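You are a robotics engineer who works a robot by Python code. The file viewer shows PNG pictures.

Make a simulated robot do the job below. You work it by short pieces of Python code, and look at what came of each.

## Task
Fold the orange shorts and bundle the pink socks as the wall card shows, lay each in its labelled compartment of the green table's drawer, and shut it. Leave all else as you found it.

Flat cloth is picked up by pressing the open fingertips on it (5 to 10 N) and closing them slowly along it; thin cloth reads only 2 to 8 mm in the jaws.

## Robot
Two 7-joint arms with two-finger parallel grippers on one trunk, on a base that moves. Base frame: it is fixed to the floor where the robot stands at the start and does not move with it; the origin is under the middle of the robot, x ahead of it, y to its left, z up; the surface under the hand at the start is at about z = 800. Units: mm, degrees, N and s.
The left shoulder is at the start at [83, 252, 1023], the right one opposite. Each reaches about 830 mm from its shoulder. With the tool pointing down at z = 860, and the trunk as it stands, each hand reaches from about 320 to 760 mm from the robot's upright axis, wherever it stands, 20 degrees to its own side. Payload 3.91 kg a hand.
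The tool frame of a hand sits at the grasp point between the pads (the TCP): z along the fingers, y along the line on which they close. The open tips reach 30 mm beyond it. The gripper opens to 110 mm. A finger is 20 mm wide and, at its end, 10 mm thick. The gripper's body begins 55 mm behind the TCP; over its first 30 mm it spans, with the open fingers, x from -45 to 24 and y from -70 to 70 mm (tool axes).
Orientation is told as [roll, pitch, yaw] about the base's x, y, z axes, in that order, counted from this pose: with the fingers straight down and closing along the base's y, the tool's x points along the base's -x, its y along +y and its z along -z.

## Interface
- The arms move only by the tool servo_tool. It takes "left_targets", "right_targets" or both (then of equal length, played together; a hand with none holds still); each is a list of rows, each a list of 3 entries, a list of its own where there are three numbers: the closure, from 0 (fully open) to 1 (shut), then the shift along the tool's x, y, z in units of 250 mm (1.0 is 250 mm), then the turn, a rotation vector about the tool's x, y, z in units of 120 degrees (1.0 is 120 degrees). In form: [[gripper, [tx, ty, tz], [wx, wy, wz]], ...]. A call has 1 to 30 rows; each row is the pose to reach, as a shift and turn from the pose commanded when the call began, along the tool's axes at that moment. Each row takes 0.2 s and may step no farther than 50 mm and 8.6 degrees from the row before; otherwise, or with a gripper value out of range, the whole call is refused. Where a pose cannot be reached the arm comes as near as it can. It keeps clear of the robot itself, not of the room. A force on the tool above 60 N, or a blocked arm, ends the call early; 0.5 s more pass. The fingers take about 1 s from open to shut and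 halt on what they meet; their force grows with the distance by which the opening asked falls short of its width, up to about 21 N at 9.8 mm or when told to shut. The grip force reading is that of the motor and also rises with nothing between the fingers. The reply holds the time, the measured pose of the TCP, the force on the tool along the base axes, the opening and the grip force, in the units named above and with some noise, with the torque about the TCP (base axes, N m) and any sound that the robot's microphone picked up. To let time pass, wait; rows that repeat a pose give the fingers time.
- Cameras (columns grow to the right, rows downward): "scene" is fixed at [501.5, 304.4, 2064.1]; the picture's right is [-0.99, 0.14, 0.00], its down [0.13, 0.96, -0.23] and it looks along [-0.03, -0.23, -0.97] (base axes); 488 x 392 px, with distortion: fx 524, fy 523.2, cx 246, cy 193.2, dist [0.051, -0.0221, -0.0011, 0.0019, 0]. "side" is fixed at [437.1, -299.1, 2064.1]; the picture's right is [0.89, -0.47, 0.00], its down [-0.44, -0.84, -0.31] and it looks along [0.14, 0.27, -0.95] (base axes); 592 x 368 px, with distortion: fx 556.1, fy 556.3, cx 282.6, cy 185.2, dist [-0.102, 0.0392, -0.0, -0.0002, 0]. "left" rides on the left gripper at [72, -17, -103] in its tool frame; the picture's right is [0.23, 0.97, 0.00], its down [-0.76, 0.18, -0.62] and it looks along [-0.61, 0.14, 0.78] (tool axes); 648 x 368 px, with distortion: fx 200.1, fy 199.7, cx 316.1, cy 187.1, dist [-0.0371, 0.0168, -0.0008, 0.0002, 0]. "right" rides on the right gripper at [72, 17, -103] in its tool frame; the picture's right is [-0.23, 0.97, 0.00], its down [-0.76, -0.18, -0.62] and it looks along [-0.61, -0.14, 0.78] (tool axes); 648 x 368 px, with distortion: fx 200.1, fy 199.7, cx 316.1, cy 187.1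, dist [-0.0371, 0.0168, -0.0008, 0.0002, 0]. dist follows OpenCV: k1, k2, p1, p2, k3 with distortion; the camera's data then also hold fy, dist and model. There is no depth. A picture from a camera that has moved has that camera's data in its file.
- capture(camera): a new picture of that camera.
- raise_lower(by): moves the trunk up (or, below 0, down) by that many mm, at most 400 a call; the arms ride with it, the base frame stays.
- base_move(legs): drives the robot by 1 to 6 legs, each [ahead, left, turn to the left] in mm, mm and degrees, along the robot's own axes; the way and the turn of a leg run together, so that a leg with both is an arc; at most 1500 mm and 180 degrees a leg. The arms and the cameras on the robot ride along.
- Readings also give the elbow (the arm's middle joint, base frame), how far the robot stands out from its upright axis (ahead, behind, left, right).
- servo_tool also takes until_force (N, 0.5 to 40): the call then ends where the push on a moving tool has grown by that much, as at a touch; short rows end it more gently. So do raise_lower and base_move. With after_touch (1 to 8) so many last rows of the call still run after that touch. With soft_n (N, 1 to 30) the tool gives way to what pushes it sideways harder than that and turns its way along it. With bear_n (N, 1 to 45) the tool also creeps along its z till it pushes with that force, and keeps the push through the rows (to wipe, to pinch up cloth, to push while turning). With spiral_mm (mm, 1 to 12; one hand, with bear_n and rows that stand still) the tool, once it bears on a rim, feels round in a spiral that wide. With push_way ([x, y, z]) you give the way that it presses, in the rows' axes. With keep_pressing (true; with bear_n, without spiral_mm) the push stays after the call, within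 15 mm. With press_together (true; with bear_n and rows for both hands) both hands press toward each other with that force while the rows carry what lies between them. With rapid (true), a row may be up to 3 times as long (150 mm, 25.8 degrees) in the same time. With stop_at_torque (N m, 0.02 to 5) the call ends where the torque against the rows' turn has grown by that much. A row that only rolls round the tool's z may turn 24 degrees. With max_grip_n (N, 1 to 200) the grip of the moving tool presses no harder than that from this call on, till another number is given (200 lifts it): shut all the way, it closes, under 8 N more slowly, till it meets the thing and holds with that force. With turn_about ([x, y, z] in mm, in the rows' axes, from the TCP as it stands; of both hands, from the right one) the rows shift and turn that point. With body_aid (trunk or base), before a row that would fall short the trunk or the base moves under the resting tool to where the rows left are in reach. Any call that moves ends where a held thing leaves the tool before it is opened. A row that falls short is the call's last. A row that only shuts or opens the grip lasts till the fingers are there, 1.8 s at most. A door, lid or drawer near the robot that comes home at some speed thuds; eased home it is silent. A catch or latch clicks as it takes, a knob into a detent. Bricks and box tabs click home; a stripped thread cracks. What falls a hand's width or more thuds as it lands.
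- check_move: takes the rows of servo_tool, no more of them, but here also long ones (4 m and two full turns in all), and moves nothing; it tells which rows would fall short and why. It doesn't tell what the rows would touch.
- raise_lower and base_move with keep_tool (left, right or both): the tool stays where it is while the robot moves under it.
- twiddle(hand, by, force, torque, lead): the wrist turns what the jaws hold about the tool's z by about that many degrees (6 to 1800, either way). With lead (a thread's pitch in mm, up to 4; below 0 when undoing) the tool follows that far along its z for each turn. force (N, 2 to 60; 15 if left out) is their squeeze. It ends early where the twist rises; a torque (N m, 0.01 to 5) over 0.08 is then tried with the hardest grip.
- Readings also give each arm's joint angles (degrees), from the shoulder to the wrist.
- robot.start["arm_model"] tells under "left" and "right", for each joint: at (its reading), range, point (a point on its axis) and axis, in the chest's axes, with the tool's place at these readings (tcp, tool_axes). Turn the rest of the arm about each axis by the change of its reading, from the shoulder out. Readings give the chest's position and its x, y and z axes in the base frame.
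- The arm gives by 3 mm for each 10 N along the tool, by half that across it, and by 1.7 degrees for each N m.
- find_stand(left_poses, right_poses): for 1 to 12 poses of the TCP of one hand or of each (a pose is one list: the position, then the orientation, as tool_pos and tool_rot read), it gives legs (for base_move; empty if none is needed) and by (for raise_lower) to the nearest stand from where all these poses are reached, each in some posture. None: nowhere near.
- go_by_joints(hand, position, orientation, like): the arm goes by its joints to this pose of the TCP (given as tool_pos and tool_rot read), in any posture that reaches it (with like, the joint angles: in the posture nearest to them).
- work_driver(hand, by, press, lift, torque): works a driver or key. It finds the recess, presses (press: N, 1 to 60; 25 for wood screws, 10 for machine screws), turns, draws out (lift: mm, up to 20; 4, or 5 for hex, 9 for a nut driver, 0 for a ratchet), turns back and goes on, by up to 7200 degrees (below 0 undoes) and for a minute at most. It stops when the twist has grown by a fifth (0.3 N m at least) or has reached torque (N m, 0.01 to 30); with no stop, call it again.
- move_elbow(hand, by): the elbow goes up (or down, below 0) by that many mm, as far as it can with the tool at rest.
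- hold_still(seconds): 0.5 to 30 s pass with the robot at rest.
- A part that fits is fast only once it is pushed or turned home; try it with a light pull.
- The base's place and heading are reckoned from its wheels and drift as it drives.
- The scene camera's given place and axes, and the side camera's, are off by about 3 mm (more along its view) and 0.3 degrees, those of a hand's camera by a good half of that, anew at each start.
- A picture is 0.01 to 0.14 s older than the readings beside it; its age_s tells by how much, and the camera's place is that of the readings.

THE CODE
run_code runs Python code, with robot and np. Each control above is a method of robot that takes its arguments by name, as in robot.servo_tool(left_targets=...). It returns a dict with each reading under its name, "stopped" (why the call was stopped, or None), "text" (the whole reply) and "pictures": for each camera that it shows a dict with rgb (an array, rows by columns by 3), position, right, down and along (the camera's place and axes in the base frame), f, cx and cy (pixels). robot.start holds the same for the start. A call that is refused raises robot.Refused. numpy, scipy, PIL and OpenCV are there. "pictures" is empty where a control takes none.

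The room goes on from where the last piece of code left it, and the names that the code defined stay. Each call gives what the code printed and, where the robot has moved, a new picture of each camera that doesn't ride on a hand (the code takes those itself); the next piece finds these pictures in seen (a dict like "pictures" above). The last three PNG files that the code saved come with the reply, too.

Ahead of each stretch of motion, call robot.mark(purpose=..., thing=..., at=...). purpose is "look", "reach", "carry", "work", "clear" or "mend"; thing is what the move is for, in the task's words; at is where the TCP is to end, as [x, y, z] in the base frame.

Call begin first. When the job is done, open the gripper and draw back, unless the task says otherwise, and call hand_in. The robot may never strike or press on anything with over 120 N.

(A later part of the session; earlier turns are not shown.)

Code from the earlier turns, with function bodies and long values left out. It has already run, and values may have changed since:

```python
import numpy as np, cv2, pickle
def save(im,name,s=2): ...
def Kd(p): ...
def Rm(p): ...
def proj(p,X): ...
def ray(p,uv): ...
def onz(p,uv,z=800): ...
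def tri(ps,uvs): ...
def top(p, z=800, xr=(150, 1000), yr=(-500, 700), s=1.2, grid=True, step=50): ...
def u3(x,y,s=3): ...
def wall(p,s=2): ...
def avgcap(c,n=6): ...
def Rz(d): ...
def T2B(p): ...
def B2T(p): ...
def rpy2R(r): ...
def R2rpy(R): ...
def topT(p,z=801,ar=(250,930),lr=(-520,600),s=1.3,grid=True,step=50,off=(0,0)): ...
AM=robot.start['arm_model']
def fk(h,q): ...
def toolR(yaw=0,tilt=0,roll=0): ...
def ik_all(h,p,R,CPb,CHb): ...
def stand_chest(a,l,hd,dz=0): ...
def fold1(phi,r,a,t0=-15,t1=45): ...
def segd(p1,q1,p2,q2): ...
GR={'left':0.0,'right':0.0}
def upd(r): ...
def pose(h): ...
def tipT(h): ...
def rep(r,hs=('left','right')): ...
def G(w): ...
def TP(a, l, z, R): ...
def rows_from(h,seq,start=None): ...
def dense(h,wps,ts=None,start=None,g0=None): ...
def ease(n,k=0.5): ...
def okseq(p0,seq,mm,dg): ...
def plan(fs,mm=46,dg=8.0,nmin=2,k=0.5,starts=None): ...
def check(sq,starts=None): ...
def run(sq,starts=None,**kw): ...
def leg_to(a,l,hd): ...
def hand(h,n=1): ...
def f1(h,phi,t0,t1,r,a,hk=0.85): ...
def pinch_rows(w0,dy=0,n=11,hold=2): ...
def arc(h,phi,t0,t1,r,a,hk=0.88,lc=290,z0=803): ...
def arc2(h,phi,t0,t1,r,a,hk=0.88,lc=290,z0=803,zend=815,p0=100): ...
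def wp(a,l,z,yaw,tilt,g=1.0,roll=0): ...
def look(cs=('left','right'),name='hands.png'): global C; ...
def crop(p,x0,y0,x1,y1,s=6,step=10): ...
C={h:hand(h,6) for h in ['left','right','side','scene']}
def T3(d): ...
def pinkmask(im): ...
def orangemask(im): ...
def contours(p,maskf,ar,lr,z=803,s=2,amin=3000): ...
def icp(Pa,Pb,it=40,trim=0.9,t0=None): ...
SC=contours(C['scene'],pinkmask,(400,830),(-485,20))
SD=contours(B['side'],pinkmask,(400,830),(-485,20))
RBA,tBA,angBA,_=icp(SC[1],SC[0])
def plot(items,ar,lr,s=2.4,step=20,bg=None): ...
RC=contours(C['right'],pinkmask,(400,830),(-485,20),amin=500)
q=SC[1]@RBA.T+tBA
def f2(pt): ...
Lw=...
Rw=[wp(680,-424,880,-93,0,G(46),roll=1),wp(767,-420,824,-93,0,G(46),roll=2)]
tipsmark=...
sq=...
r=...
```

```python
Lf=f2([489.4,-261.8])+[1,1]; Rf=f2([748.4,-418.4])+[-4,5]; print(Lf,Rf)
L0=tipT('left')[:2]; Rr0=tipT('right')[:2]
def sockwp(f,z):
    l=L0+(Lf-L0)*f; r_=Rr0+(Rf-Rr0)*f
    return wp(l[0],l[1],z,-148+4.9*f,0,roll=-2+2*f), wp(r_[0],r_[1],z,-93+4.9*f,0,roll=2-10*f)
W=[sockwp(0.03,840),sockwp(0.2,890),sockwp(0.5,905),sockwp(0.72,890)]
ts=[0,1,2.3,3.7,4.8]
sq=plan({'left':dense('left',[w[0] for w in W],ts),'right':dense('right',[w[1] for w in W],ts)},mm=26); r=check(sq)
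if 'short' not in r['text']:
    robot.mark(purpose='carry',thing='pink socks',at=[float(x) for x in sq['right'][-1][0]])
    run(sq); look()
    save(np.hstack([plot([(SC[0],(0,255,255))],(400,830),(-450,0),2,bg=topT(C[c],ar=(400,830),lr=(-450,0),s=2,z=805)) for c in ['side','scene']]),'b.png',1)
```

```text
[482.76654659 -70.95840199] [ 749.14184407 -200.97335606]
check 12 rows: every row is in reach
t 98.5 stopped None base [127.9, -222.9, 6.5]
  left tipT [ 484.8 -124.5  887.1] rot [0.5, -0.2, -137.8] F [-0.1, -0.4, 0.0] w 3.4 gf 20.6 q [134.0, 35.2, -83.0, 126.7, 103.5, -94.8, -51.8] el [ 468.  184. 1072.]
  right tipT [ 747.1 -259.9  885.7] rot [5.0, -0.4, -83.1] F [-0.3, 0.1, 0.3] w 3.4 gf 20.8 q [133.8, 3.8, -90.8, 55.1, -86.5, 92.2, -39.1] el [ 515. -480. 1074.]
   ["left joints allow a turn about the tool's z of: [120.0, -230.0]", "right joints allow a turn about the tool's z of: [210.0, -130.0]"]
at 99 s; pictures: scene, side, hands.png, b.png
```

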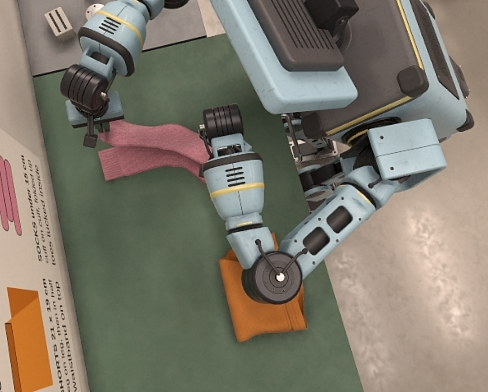

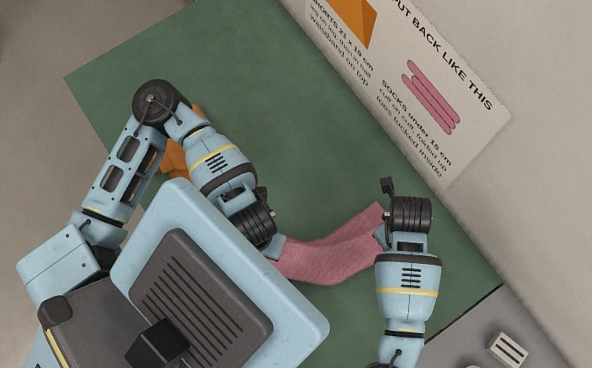

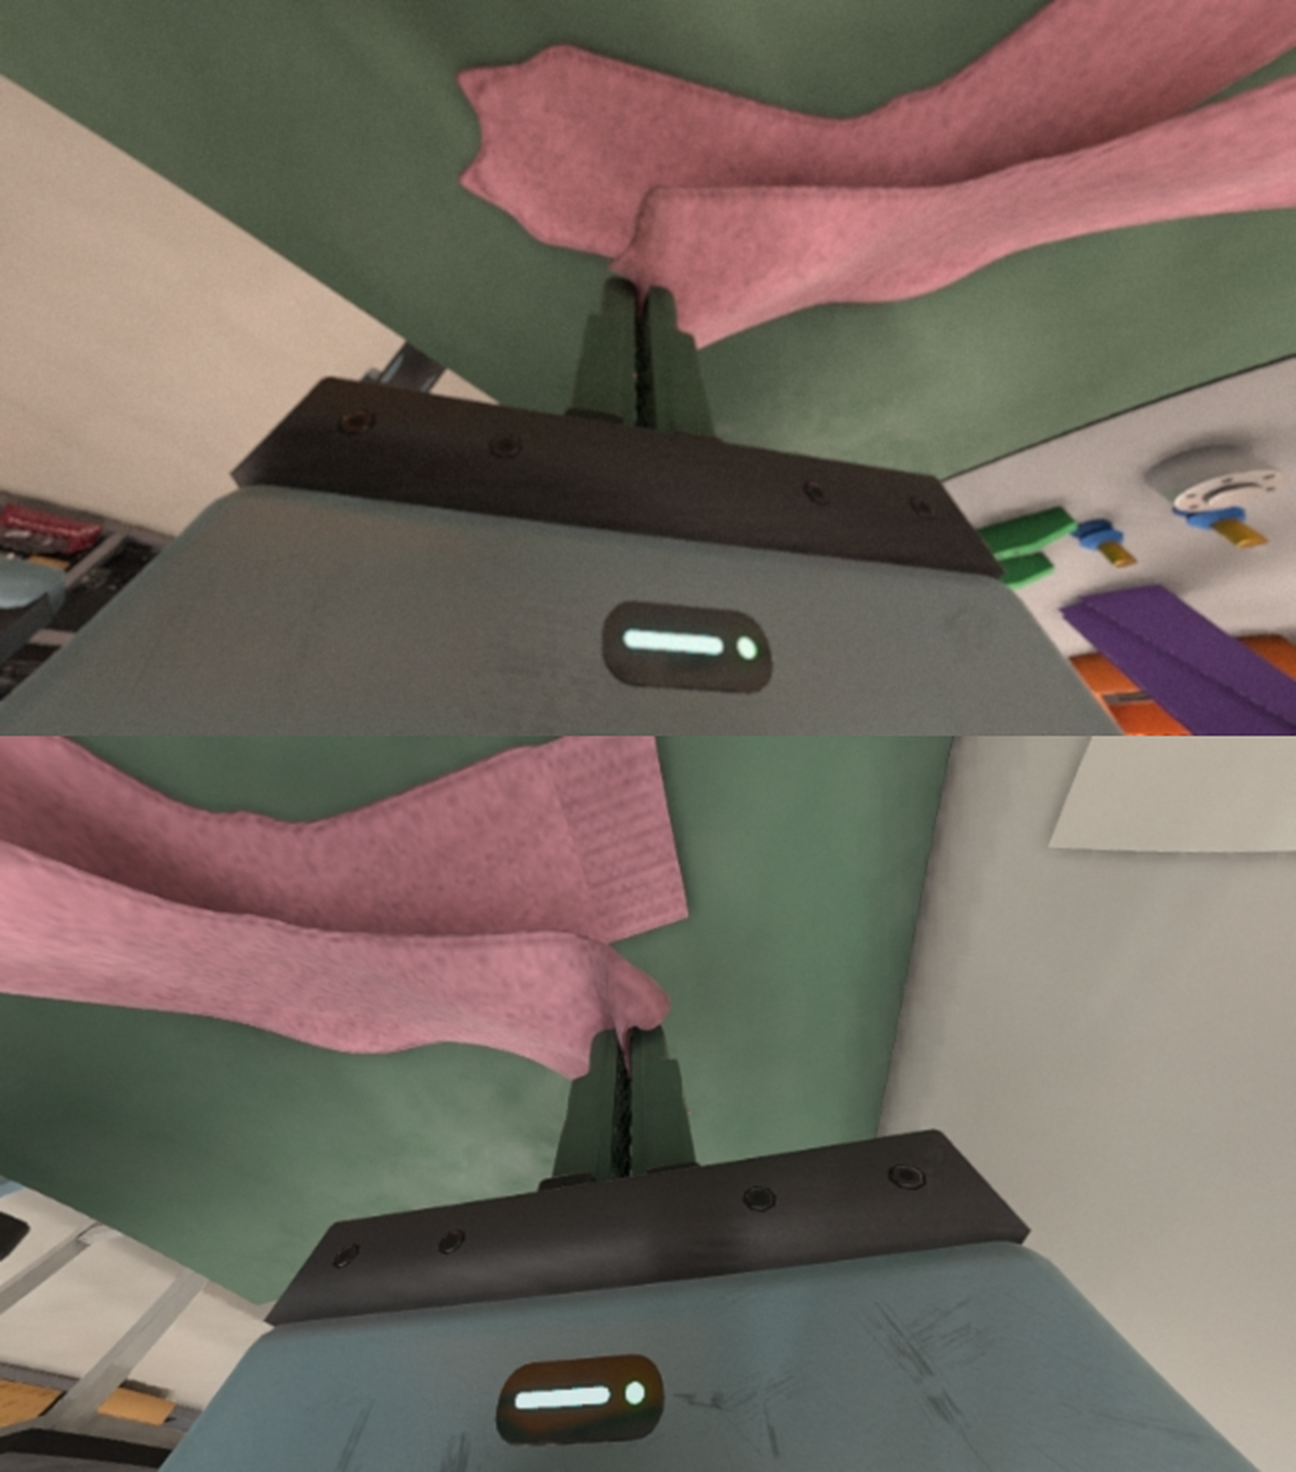

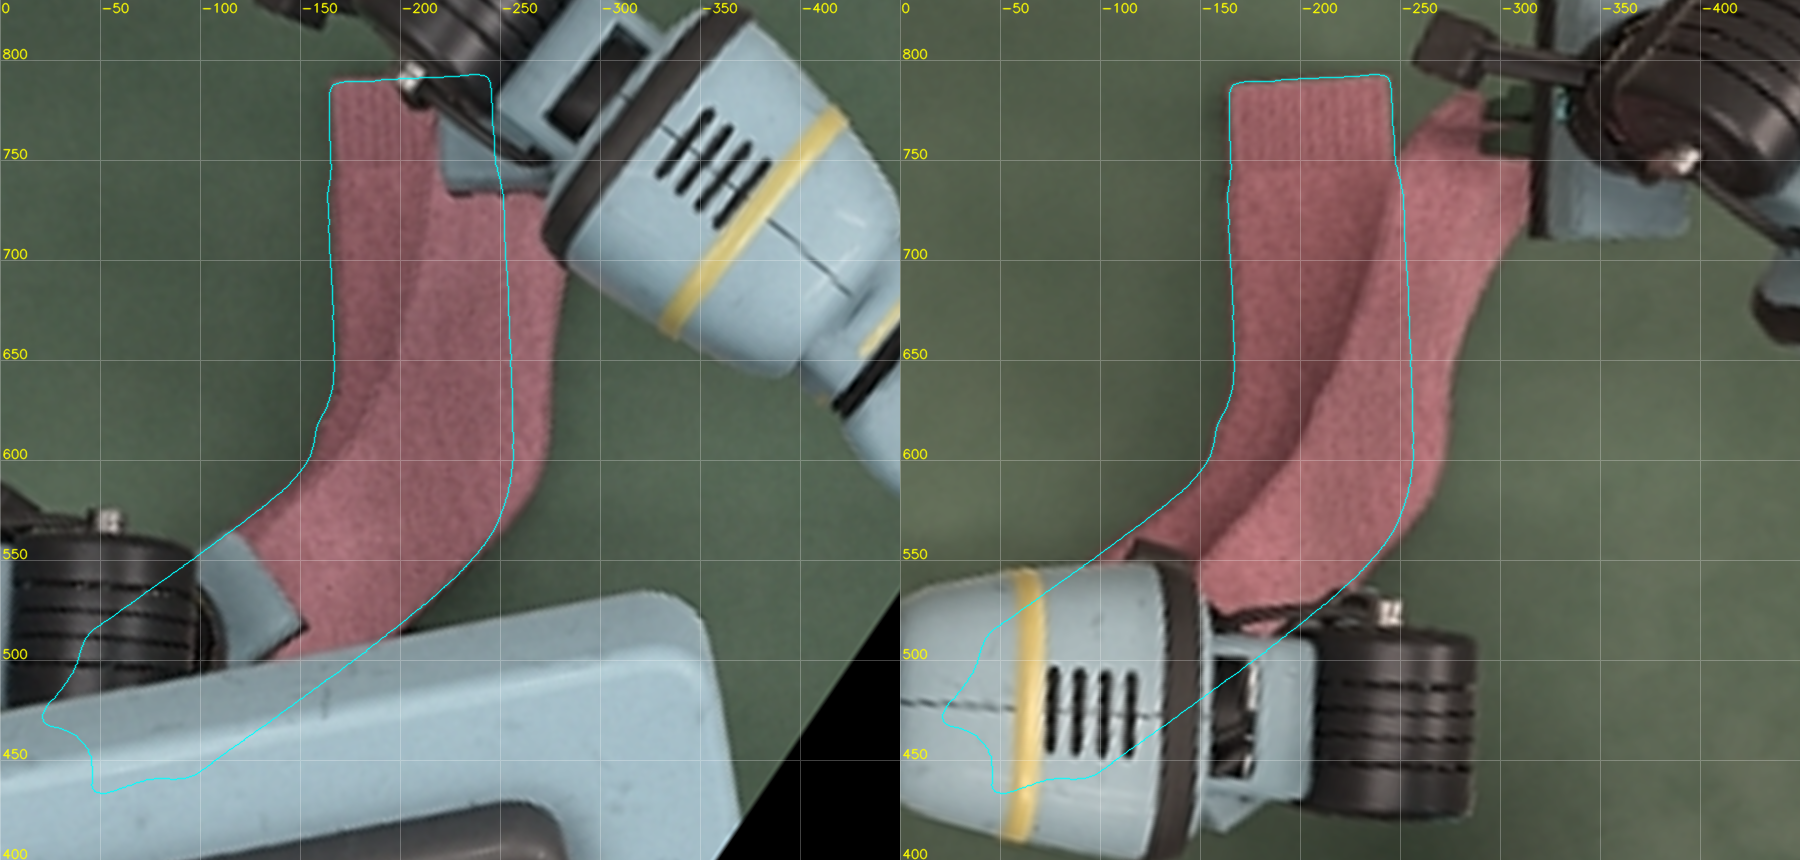

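```python
W=[sockwp(0.88,865),sockwp(0.97,835),sockwp(1.0,811)]
ts=[0,1,2,2.7]
sq=plan({'left':dense('left',[w[0] for w in W],ts),'right':dense('right',[w[1] for w in W],ts)},mm=16); r=check(sq)
if 'short' not in r['text']:
    robot.mark(purpose='carry',thing='pink socks',at=[float(x) for x in sq['right'][-1][0]])
    run(sq); look()
    save(np.hstack([plot([(SC[0],(0,255,255))],(400,830),(-320,20),1.9,bg=topT(C[c],ar=(400,830),lr=(-320,20),s=1.9,z=805)) for c in ['side','scene','left']]),'b.png',1)
```

```text
check 8 rows: every row is in reach
t 100.8 stopped None base [127.9, -222.8, 6.5]
  left tipT [483.1 -71.  811.4] rot [0.2, 0.2, -137.0] F [0.0, -0.2, -0.2] w 3.4 gf 21.0 q [124.8, 46.0, -88.1, 133.1, 91.3, -91.3, -56.4] el [ 436.  235. 1023.]
  right tipT [ 750.  -201.7  810.3] rot [8.0, 0.2, -81.9] F [0.0, 0.2, 0.4] w 3.4 gf 21.6 q [127.2, -4.1, -93.9, 49.9, -91.7, 83.5, -37.3] el [ 515. -434. 1034.]
   ["left joints allow a turn about the tool's z of: [110.0, -230.0]", "right joints allow a turn about the tool's z of: [210.0, -130.0]"]
at 101 s; pictures: scene, side, hands.png, b.png
```

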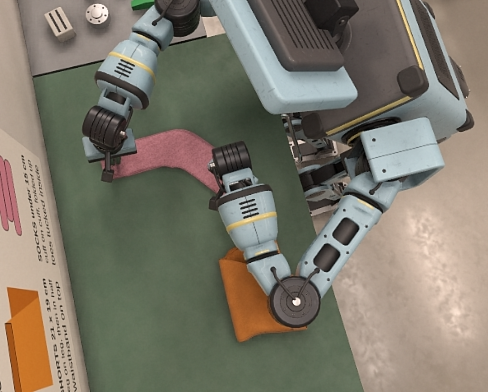

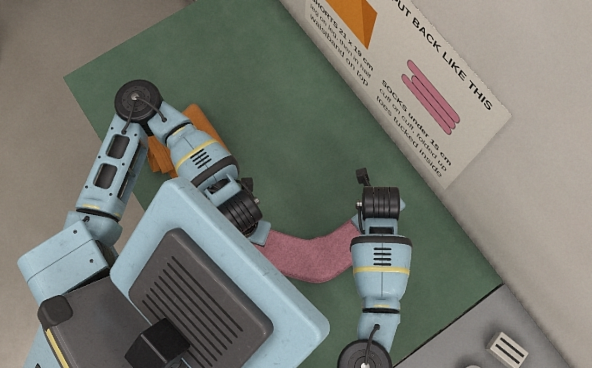

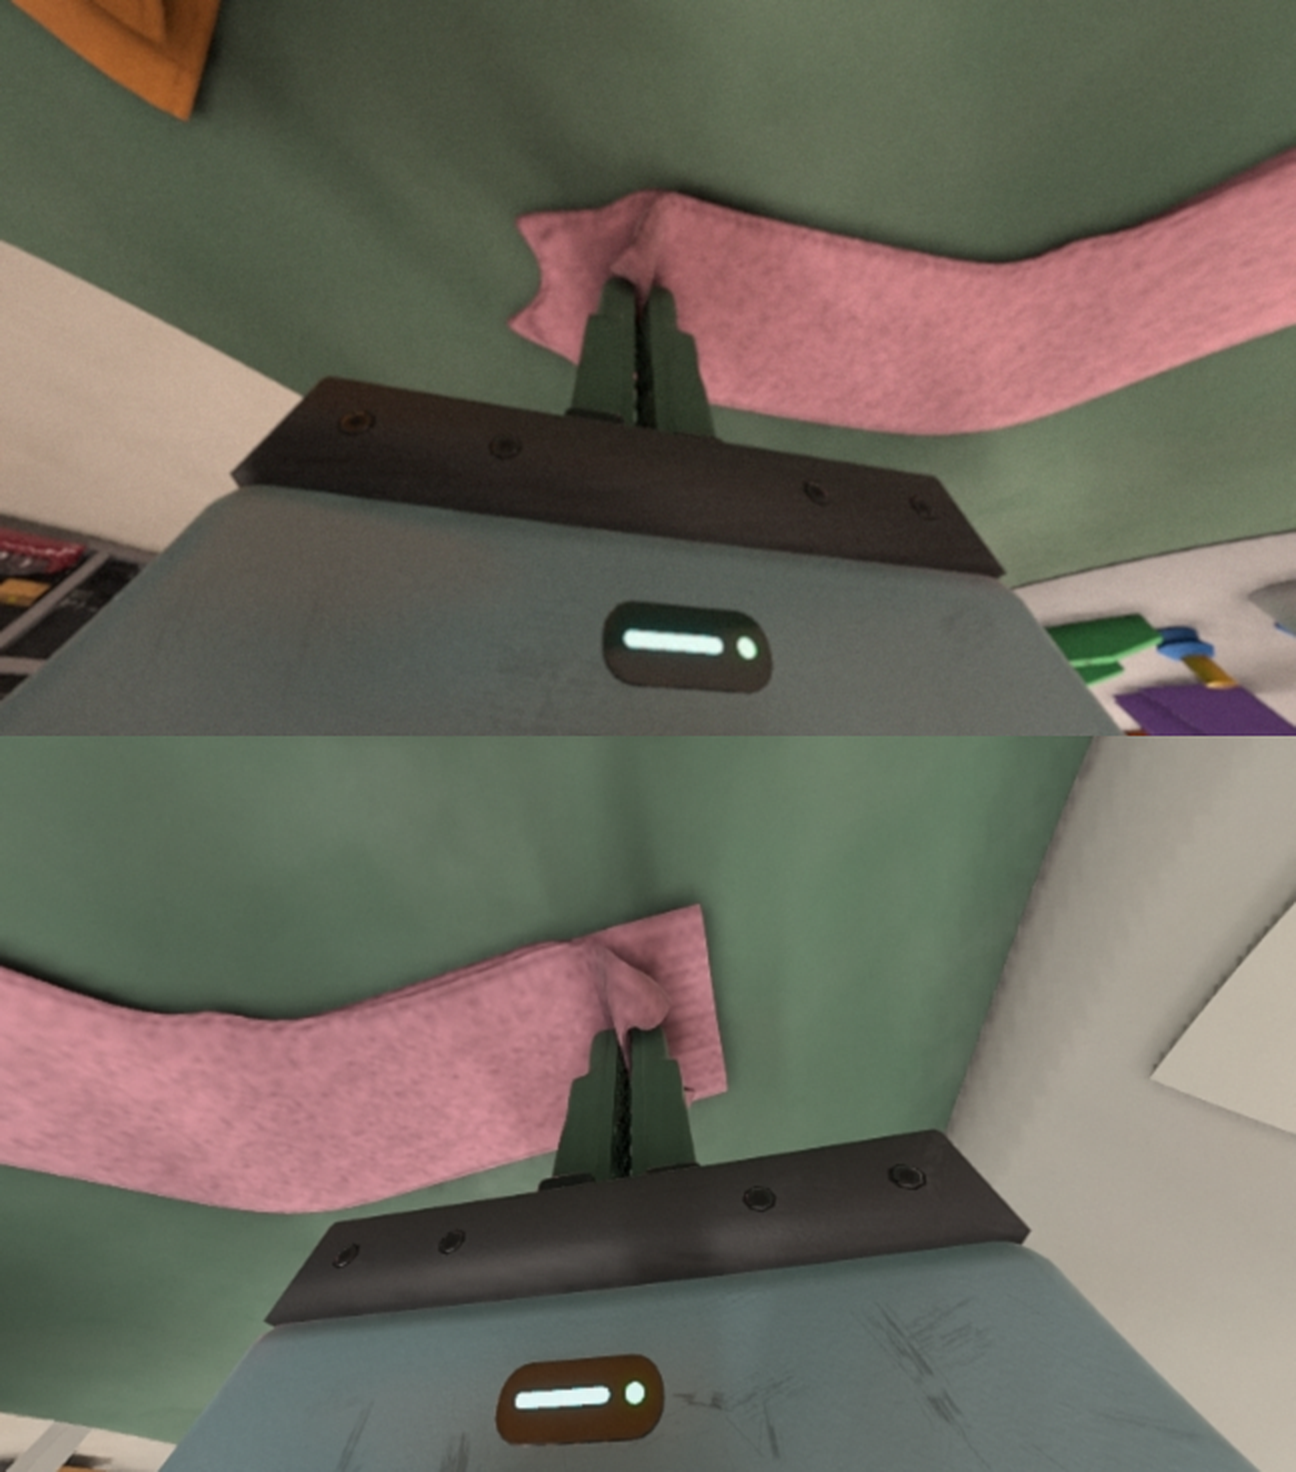

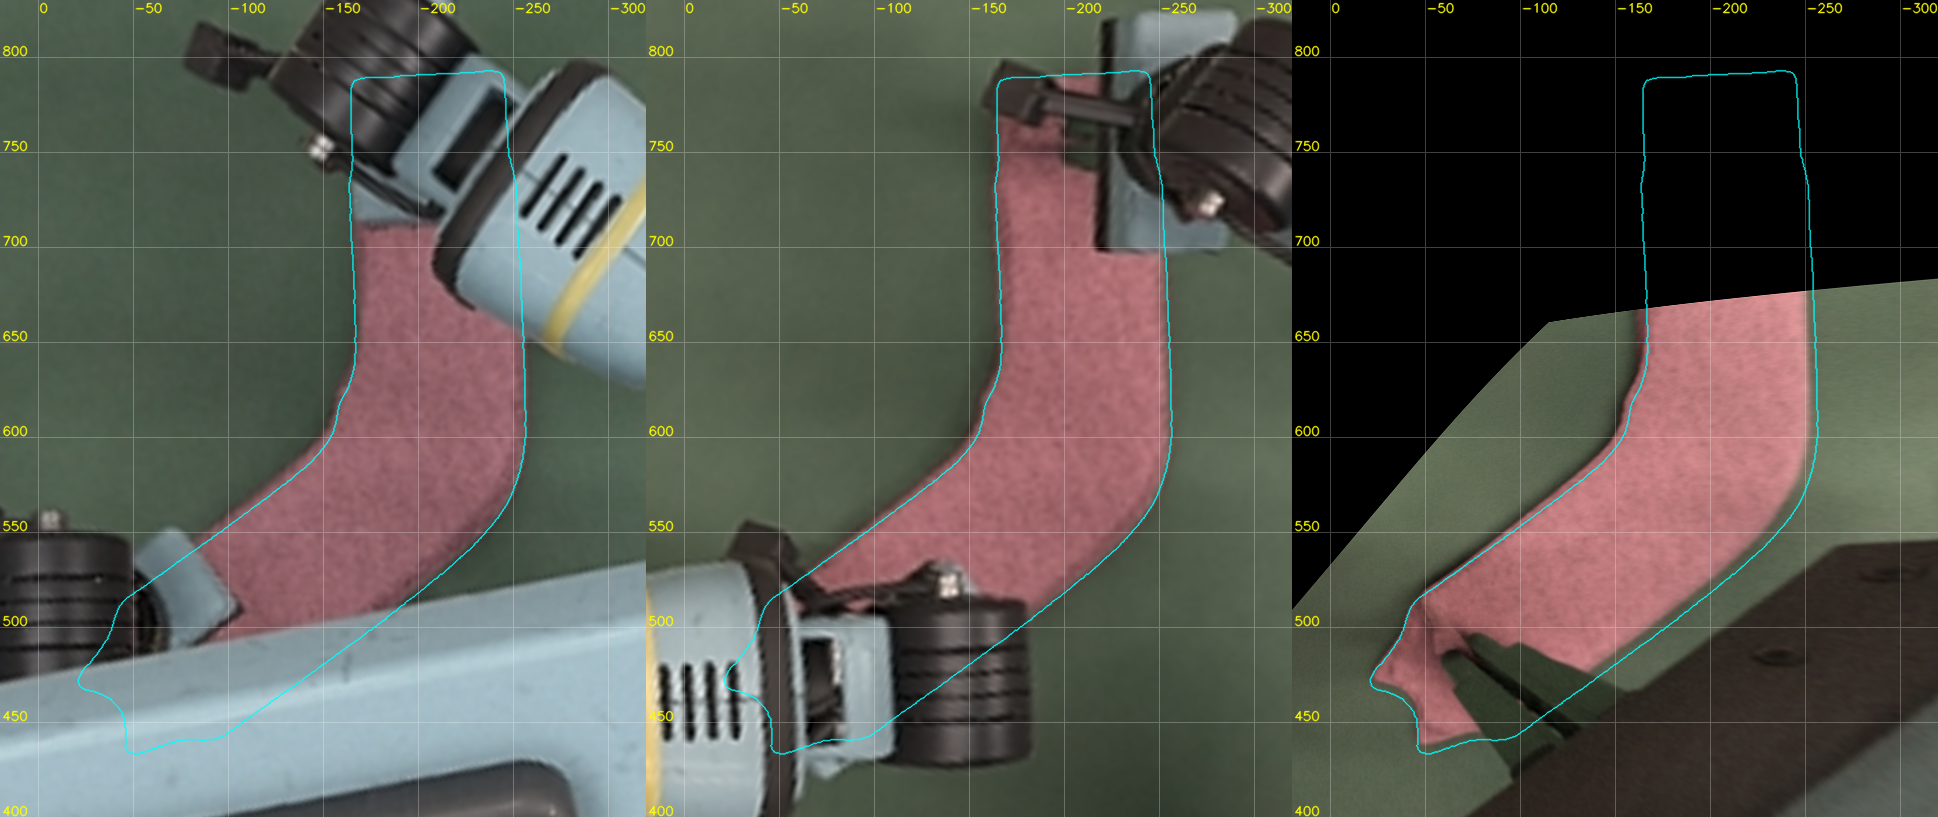

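```python
Hh=np.array([590,-213.]); dF=np.array([-0.6,0.8]); dL=np.array([0.9997,0.025])
def uv(a): return np.array([np.cos(np.radians(a)),np.sin(np.radians(a))])
poly=SC[0][::4]+[1,0]
gx,gy=np.meshgrid(np.arange(420,800,4.),np.arange(-270,0,4.)); pts=np.c_[gx.ravel(),gy.ravel()]
pts=pts[[cv2.pointPolygonTest(poly.astype(np.float32),(float(x),float(y)),False)>=0 for x,y in pts]]
pts=np.vstack([pts,poly])
sF=(pts-Hh)@dF; sL=(pts-Hh)@dL
def mirror(P_,m,n): return P_-2*np.outer((P_-m)@n,n)
def bundle(f,a1,g,a2,c=0,cut1=5,cut2=8):
    n1=uv(a1); m1=Hh+f*dF; n2=uv(a2); m2=Hh+g*dL
    Q=pts.copy()
    if c>0:
        k=(sF>215-c)&(sL<0); Q[k]=mirror(Q[k],Hh+(215-c)*dF,dF)
    t=((pts-m1)@n1>0)&(sL<20); cu=((pts-m2)@n2>0)&(sF<20)
    Q[t]=mirror(Q[t],m1,n1); Q[cu]=mirror(Q[cu],m2,n2)
    over=max(0,((Q[t]-m2)@n2).max()+cut2+12)
    d=(Q-m1)@n1+cut1; k=(d>0)&~cu; Q[k]-=np.outer(d[k],n1)
    d=(Q-m2)@n2+cut2; k=(d>0); Q[k]-=np.outer(d[k],n2)
    hull=cv2.convexHull(Q.astype(np.float32))[:,0]
    dia=np.max(np.linalg.norm(hull[:,None]-hull[None],axis=2)); rc=cv2.minAreaRect(hull)[1]
    ch=cv2.convexHull(Q[cu].astype(np.float32))
    toe=Q[(sF>175)&(sL<0)][::6]
    cov=np.mean([cv2.pointPolygonTest(ch,(float(x),float(y)),True)>2 for x,y in toe])
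    return dict(dia=dia,rc=sorted(rc),cov=cov,over=over,Q=Q,t=t,cu=cu,m1=m1,n1=n1,m2=m2,n2=n2)
from scipy.optimize import differential_evolution
ims=[]
for c in [0,18,35]:
    def obj(x):
        b=bundle(*x,c=c); return b['dia']+0.7*b['rc'][1]+0.3*b['rc'][0]+150*(1-b['cov'])+2*b['over']
    o=differential_evolution(obj,[(30,110),(115,165),(30,110),(-40,10)],seed=0,maxiter=30,popsize=10,polish=False)
    b=bundle(*o.x,c=c); print(c,np.round(o.x),{k:np.round(b[k],2) for k in ['dia','rc','cov','over']})
    hl=lambda k: cv2.convexHull(b['Q'][k].astype(np.float32))[:,0]
    ims.append(plot([(poly,(160,160,160)),(hl(b['t']),(255,0,0)),(hl(b['cu']),(0,0,255)),(hl(~b['t']&~b['cu']),(0,160,0))],(420,800),(-280,0),2.2))
save(np.hstack(ims),'a.png',1)
```

```text
0 [102. 142.  65. -19.] {'dia': np.float32(170.97), 'rc': array([131.58, 151.92]), 'cov': np.float64(0.98), 'over': np.int64(0)}
18 [ 86. 126.  58.   3.] {'dia': np.float32(161.5), 'rc': array([133.86, 137.2 ]), 'cov': np.float64(1.0), 'over': np.int64(0)}
35 [ 74. 143.  77. -11.] {'dia': np.float32(154.29), 'rc': array([120.82, 143.42]), 'cov': np.float64(0.98), 'over': np.int64(0)}
at 101 s; pictures: a.png
```

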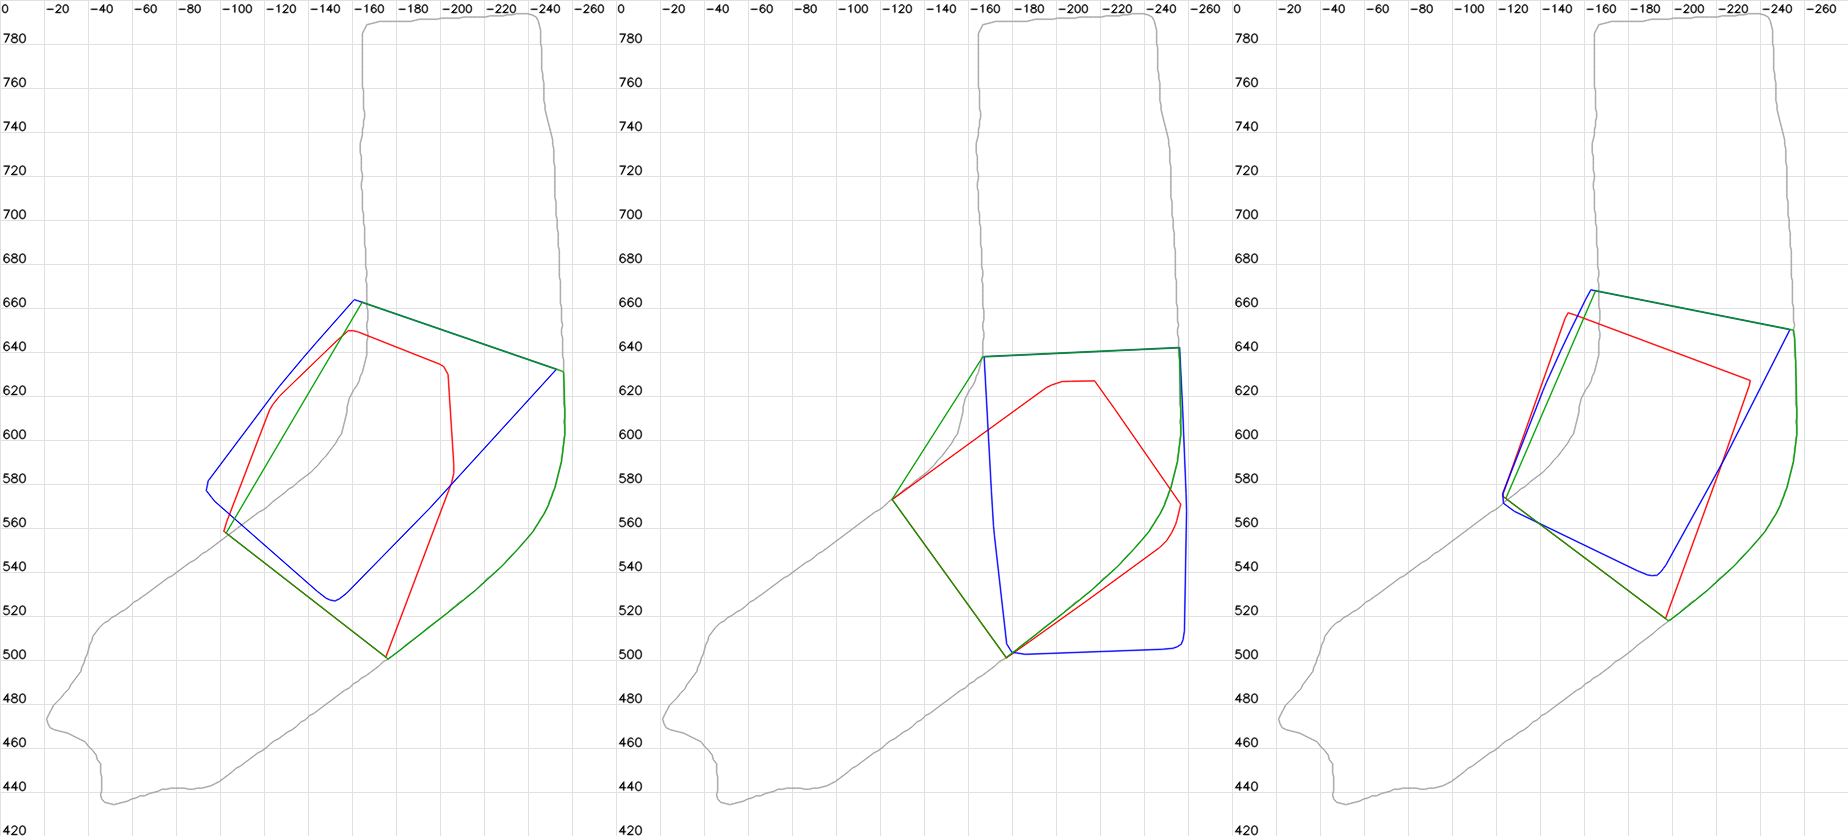

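```python
ims=[]
for c in [45,55,70]:
    def obj(x):
        b=bundle(*x,c=c,cut1=6,cut2=10); return b['dia']+0.7*b['rc'][1]+0.3*b['rc'][0]+150*(1-b['cov'])+2*b['over']
    o=differential_evolution(obj,[(30,110),(130,165),(30,110),(-40,10)],seed=1,maxiter=40,popsize=10,polish=False)
    b=bundle(*o.x,c=c,cut1=6,cut2=10); print(c,np.round(o.x),{k:np.round(b[k],2) for k in ['dia','rc','cov','over']}, 'grip end',mirror((Hh+(215-c)*dF)[None],b['m1'],b['n1']),'cuff end',mirror((Hh+203*dL)[None],b['m2'],b['n2']))
    hl=lambda k: cv2.convexHull(b['Q'][k].astype(np.float32))[:,0]
    ims.append(plot([(poly,(160,160,160)),(hl(b['t']),(255,0,0)),(hl((sF>215-c)&(sL<0)),(255,150,0)),(hl(b['cu']),(0,0,255)),(hl(~b['t']&~b['cu']),(0,160,0))],(420,800),(-280,0),2.2))
save(np.hstack(ims),'a.png',1)
```

```text
45 [ 66. 145.  80. -15.] {'dia': np.float32(155.04), 'rc': array([129.7 , 130.59]), 'cov': np.float64(1.0), 'over': np.int64(0)} grip end [[ 649.83035522 -191.60249106]] cuff end [[ 564.68375448 -147.08487054]]
55 [ 60. 147.  81. -11.] {'dia': np.float32(149.27), 'rc': array([122.26, 129.77]), 'cov': np.float64(0.98), 'over': np.int64(0)} grip end [[ 650.84624512 -186.61063645]] cuff end [[ 559.00907349 -164.18199663]]
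70 [ 51. 149.  82.  -8.] {'dia': np.float32(146.04), 'rc': array([117.43, 122.36]), 'cov': np.float64(0.98), 'over': np.int64(0)} grip end [[ 651.80821611 -188.08941479]] cuff end [[ 556.62581636 -173.02298298]]
at 101 s; pictures: a.png
```

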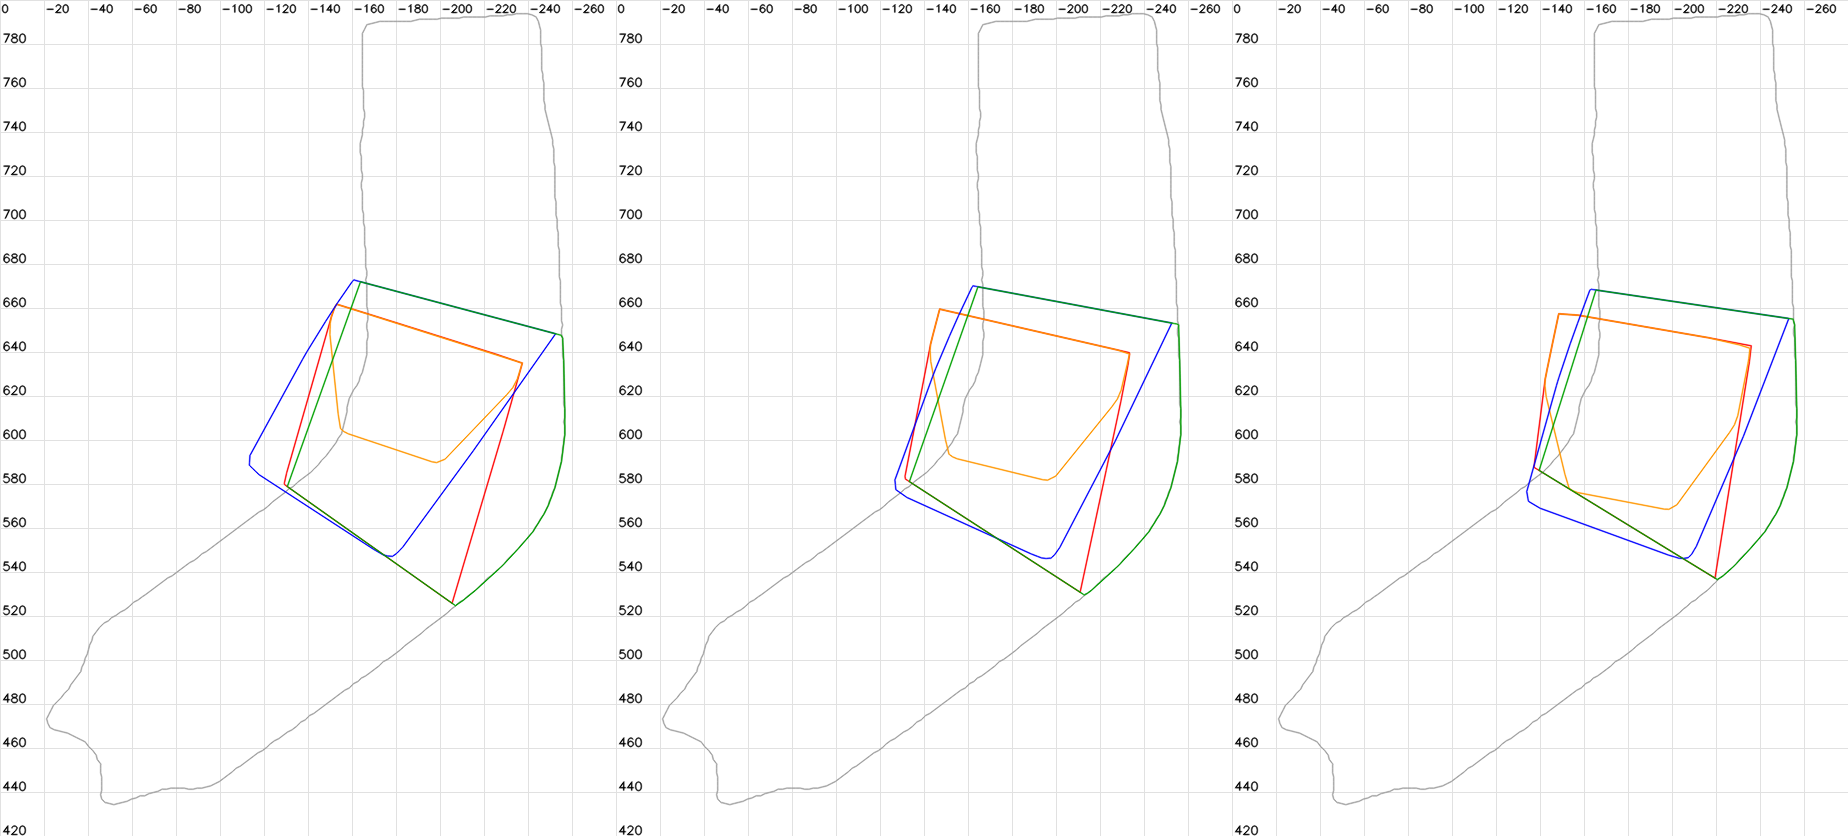

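```python
for q4 in [2,20,35,50,130,144]:
    q=list(AM['right']['at']); q[3]=q4; _,_,pp,_=fk('right',q); print(q4,np.linalg.norm(pp[5]-pp[1]))
for t in [0,10,20]:
    print('R tilt',t); check({'right':[wp(768,-201,815,-88,t,roll=0),wp(768,-201,803,-88,t,roll=6)]})
for t in [0,-10,-20]:
    print('L tilt',t); check({'left':[wp(640,-195,850,-107,0),wp(768,-205,815,-88,t,roll=0),wp(768,-205,803,-88,t,roll=6)]})
```

```text
2 640.9304026732384
20 640.6989316900501
35 628.4621478485194
50 605.4908055056072
130 325.7125858361844
144 256.02989703784635
R tilt 0
check 2 rows: right hand would fall short: row 1, 2 (row 1: the arm is stretched; short by 7.0 mm and 3.0 degrees; no clear posture reaches the last pose from here; it does with the base 100.0 mm ahead and 0.0 to the left; it does with the tool turned by [24.0, -18.0, -2.0] degrees about the base axes; with body_aid the robot looks for a place from which the rows are in reach)
R tilt 10
check 2 rows: right hand would fall short: row 2 (row 2: the arm is stretched; short by 9.0 mm and 4.0 degrees; no clear posture reaches the last pose from here; it does with the base 100.0 mm ahead and 0.0 to the left; it does with the tool turned by [24.0, -17.0, -6.0] degrees about the base axes; with body_aid the robot looks for a place from which the rows are in reach)
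R tilt 20
check 2 rows: every row is in reach
L tilt 0
check 3 rows: left hand would fall short: row 1, 2, 3 (row 1: the arm would meet the other arm; short by 9.0 mm and 2.0 degrees; the last pose is in reach with the trunk moved by -200.0 mm; with body_aid the robot looks for a place from which the rows are in reach)
L tilt -10
check 3 rows: left hand would fall short: row 1, 2, 3 (row 1: the arm would meet the other arm; short by 9.0 mm and 2.0 degrees; the last pose is in reach with the trunk moved by -200.0 mm; with body_aid the robot looks for a place from which the rows are in reach)
L tilt -20
check 3 rows: left hand would fall short: row 1, 2, 3 (row 1: the arm would meet the other arm; short by 9.0 mm and 2.0 degrees; the last pose is in reach with the trunk moved by -200.0 mm; with body_aid the robot looks for a place from which the rows are in reach)
at 101 s; pictures: scene, side
```

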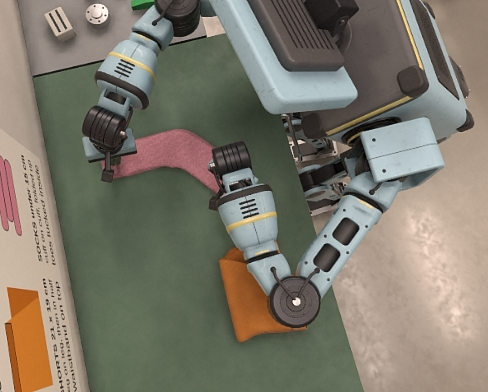

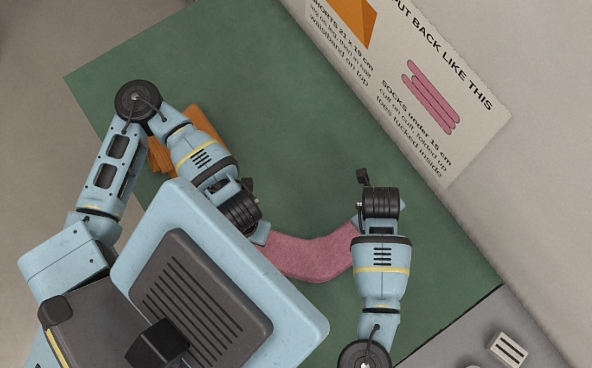

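```python
tl=tipT('left'); yawL=-143.1
cL=tl[:2]+dF*23
Lw=[wp(cL[0],cL[1],812,yawL,0,G(50),roll=-5)]
sqL=plan({'left':dense('left',Lw)},mm=7,k=0.2)['left']
g=G(20)
Rw=[wp(757,-201.5,812,-88,0,g,roll=-9),wp(782,-201,815,-88,0,g,roll=-14),wp(806,-201,818,-88,0,g,roll=-20),wp(800,-250,860,-88,0,G(35),roll=-14),wp(745,-350,890,-88,0,G(50),roll=0)]
sqR=plan({'right':dense('right',Rw[:3],ts=[0,1.5,2.5,3.5])},mm=12,k=0.2)['right']; e=sqR[-1]
sqR+=plan({'right':dense('right',Rw[3:],start=e[:2],g0=e[2])},mm=40,k=0.4,starts={'right':e[:2]})['right']
sq={'left':sqL+[sqL[-1]]*(len(sqR)-len(sqL)),'right':sqR}; r=check(sq)
if 'short' not in r['text']:
    robot.mark(purpose='clear',thing='pink socks',at=[float(x) for x in sq['right'][-1][0]])
    run(sq); look()
    a1=tipsmark(topT(C['left'],ar=(400,560),lr=(-150,10),s=5,z=805,step=20),'left',(400,560),(-150,10),5,50)
    a2=topT(C['scene'],ar=(680,840),lr=(-290,-130),s=5,z=805,step=20)
    save(np.hstack([a1,a2]),'a.png',1)
```

```text
check 15 rows: every row is in reach
t 104.2 stopped None base [127.9, -222.9, 6.5]
  left tipT [469.6 -52.7 812. ] rot [4.9, -0.1, -136.5] F [0.2, -0.4, 0.0] w 50.2 gf 0.1 q [125.0, 53.7, -88.0, 139.3, 89.3, -87.2, -57.4] el [ 404.  266. 1023.]
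  right tipT [ 744.9 -349.5  891.1] rot [0.2, -0.1, -81.2] F [-0.1, 0.4, 0.6] w 50.5 gf 0.1 q [133.6, 15.3, -89.6, 60.6, -84.0, 96.5, -46.7] el [ 510. -547. 1072.]
   ["left joints allow a turn about the tool's z of: [110.0, -230.0]", "right joints allow a turn about the tool's z of: [220.0, -120.0]"]
at 104 s; pictures: scene, side, hands.png, a.png
```

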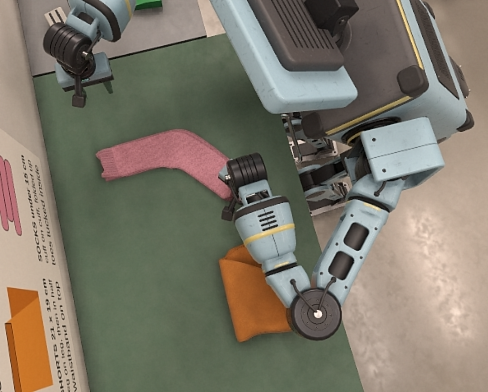

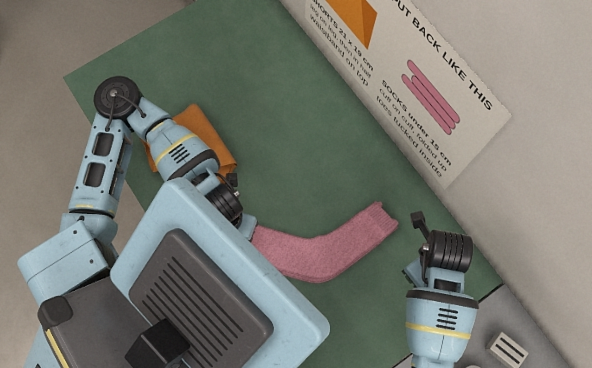

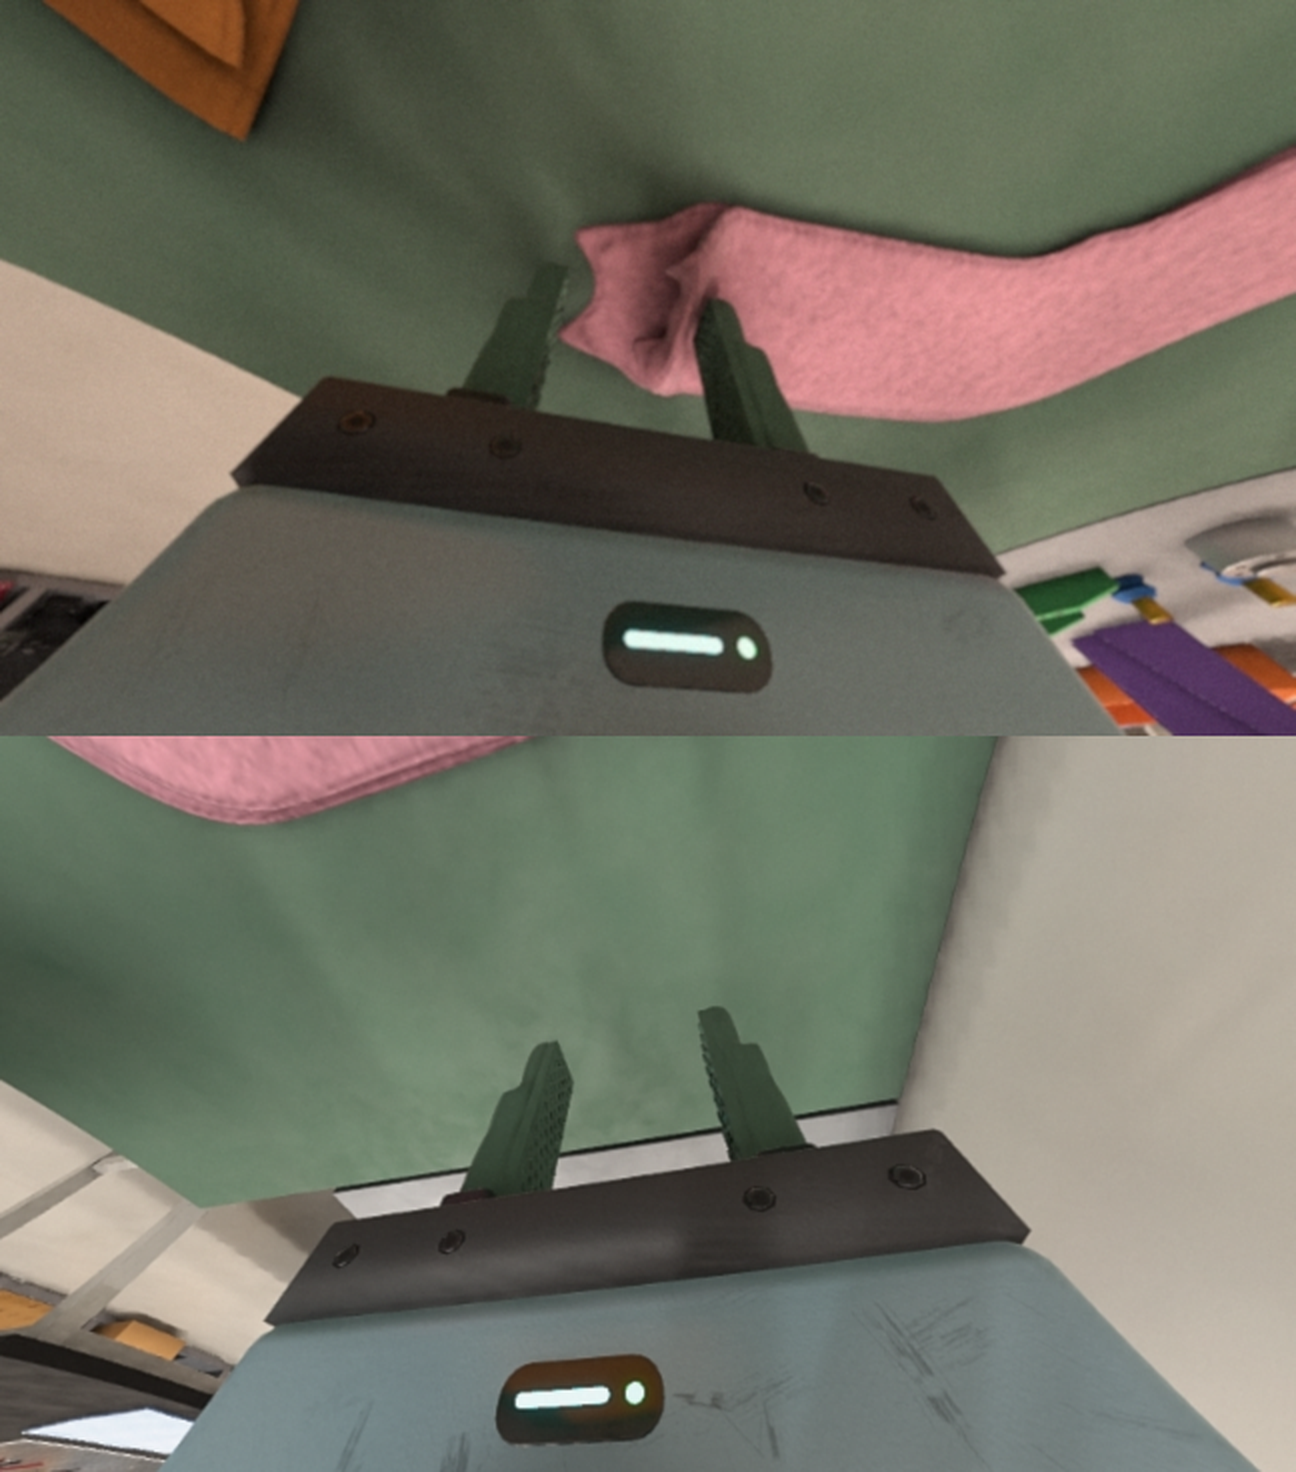

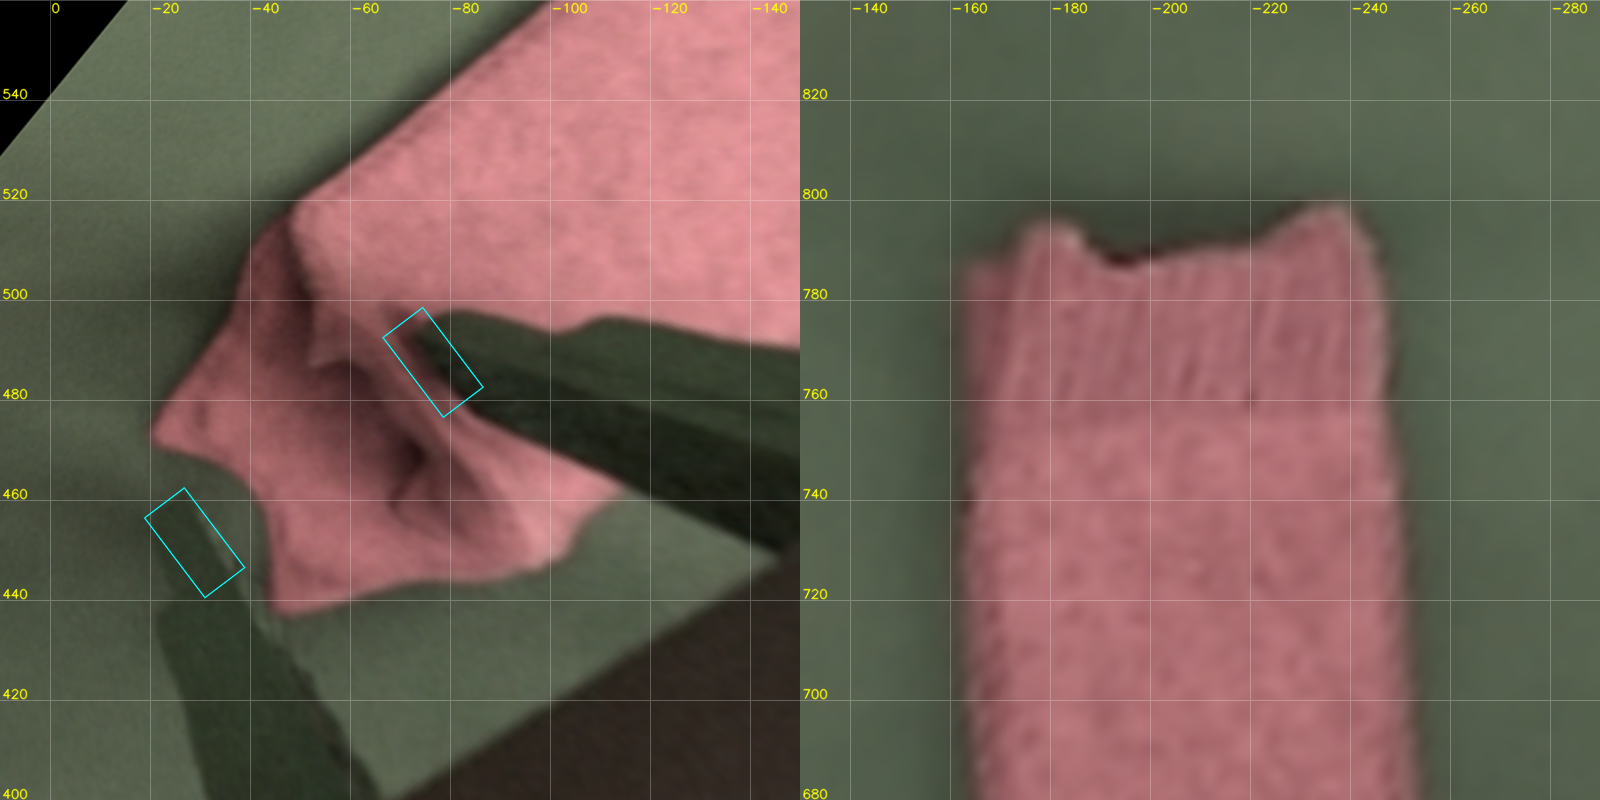

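```python
cL=tipT('left')[:2]-dF*3
robot.mark(purpose='work',thing='pink socks',at=[float(x) for x in TP(484,-72,803,toolR(yawL,0))])
run(plan({'left':dense('left',[wp(cL[0],cL[1],807,yawL,0,G(50),roll=-7)])},mm=10))
r=robot.servo_tool(left_targets=[[G(50),[0,0,0],[0,0,0]]]*3+pinch_rows(50,22,hold=3),bear_n=7); GR['left']=1.0; rep(r,['left']); look()
save(crop(C['left'],230,60,410,220,5),'a.png',1)
```

```text
t 105.0 stopped None base [127.9, -222.9, 6.5]
  left tipT [471.9 -55.1 806.8] rot [6.9, 0.1, -136.6] F [-0.2, -0.2, -0.3] w 50.2 gf 0.2 q [123.8, 54.6, -88.1, 140.1, 86.9, -85.3, -57.5] el [ 401.  270. 1019.]
   ["left joints allow a turn about the tool's z of: [110.0, -230.0]"]
t 108.8 stopped None base [127.9, -222.9, 6.5]
  left tipT [485.  -73.7 801.6] rot [7.2, 0.2, -136.7] F [-0.4, 1.2, 5.6] w 6.5 gf 3.6 q [122.8, 50.3, -88.3, 136.9, 85.4, -85.2, -56.6] el [ 419.  253. 1014.]
   ["left joints allow a turn about the tool's z of: [110.0, -230.0]"]
at 109 s; pictures: scene, side, hands.png, a.png
```

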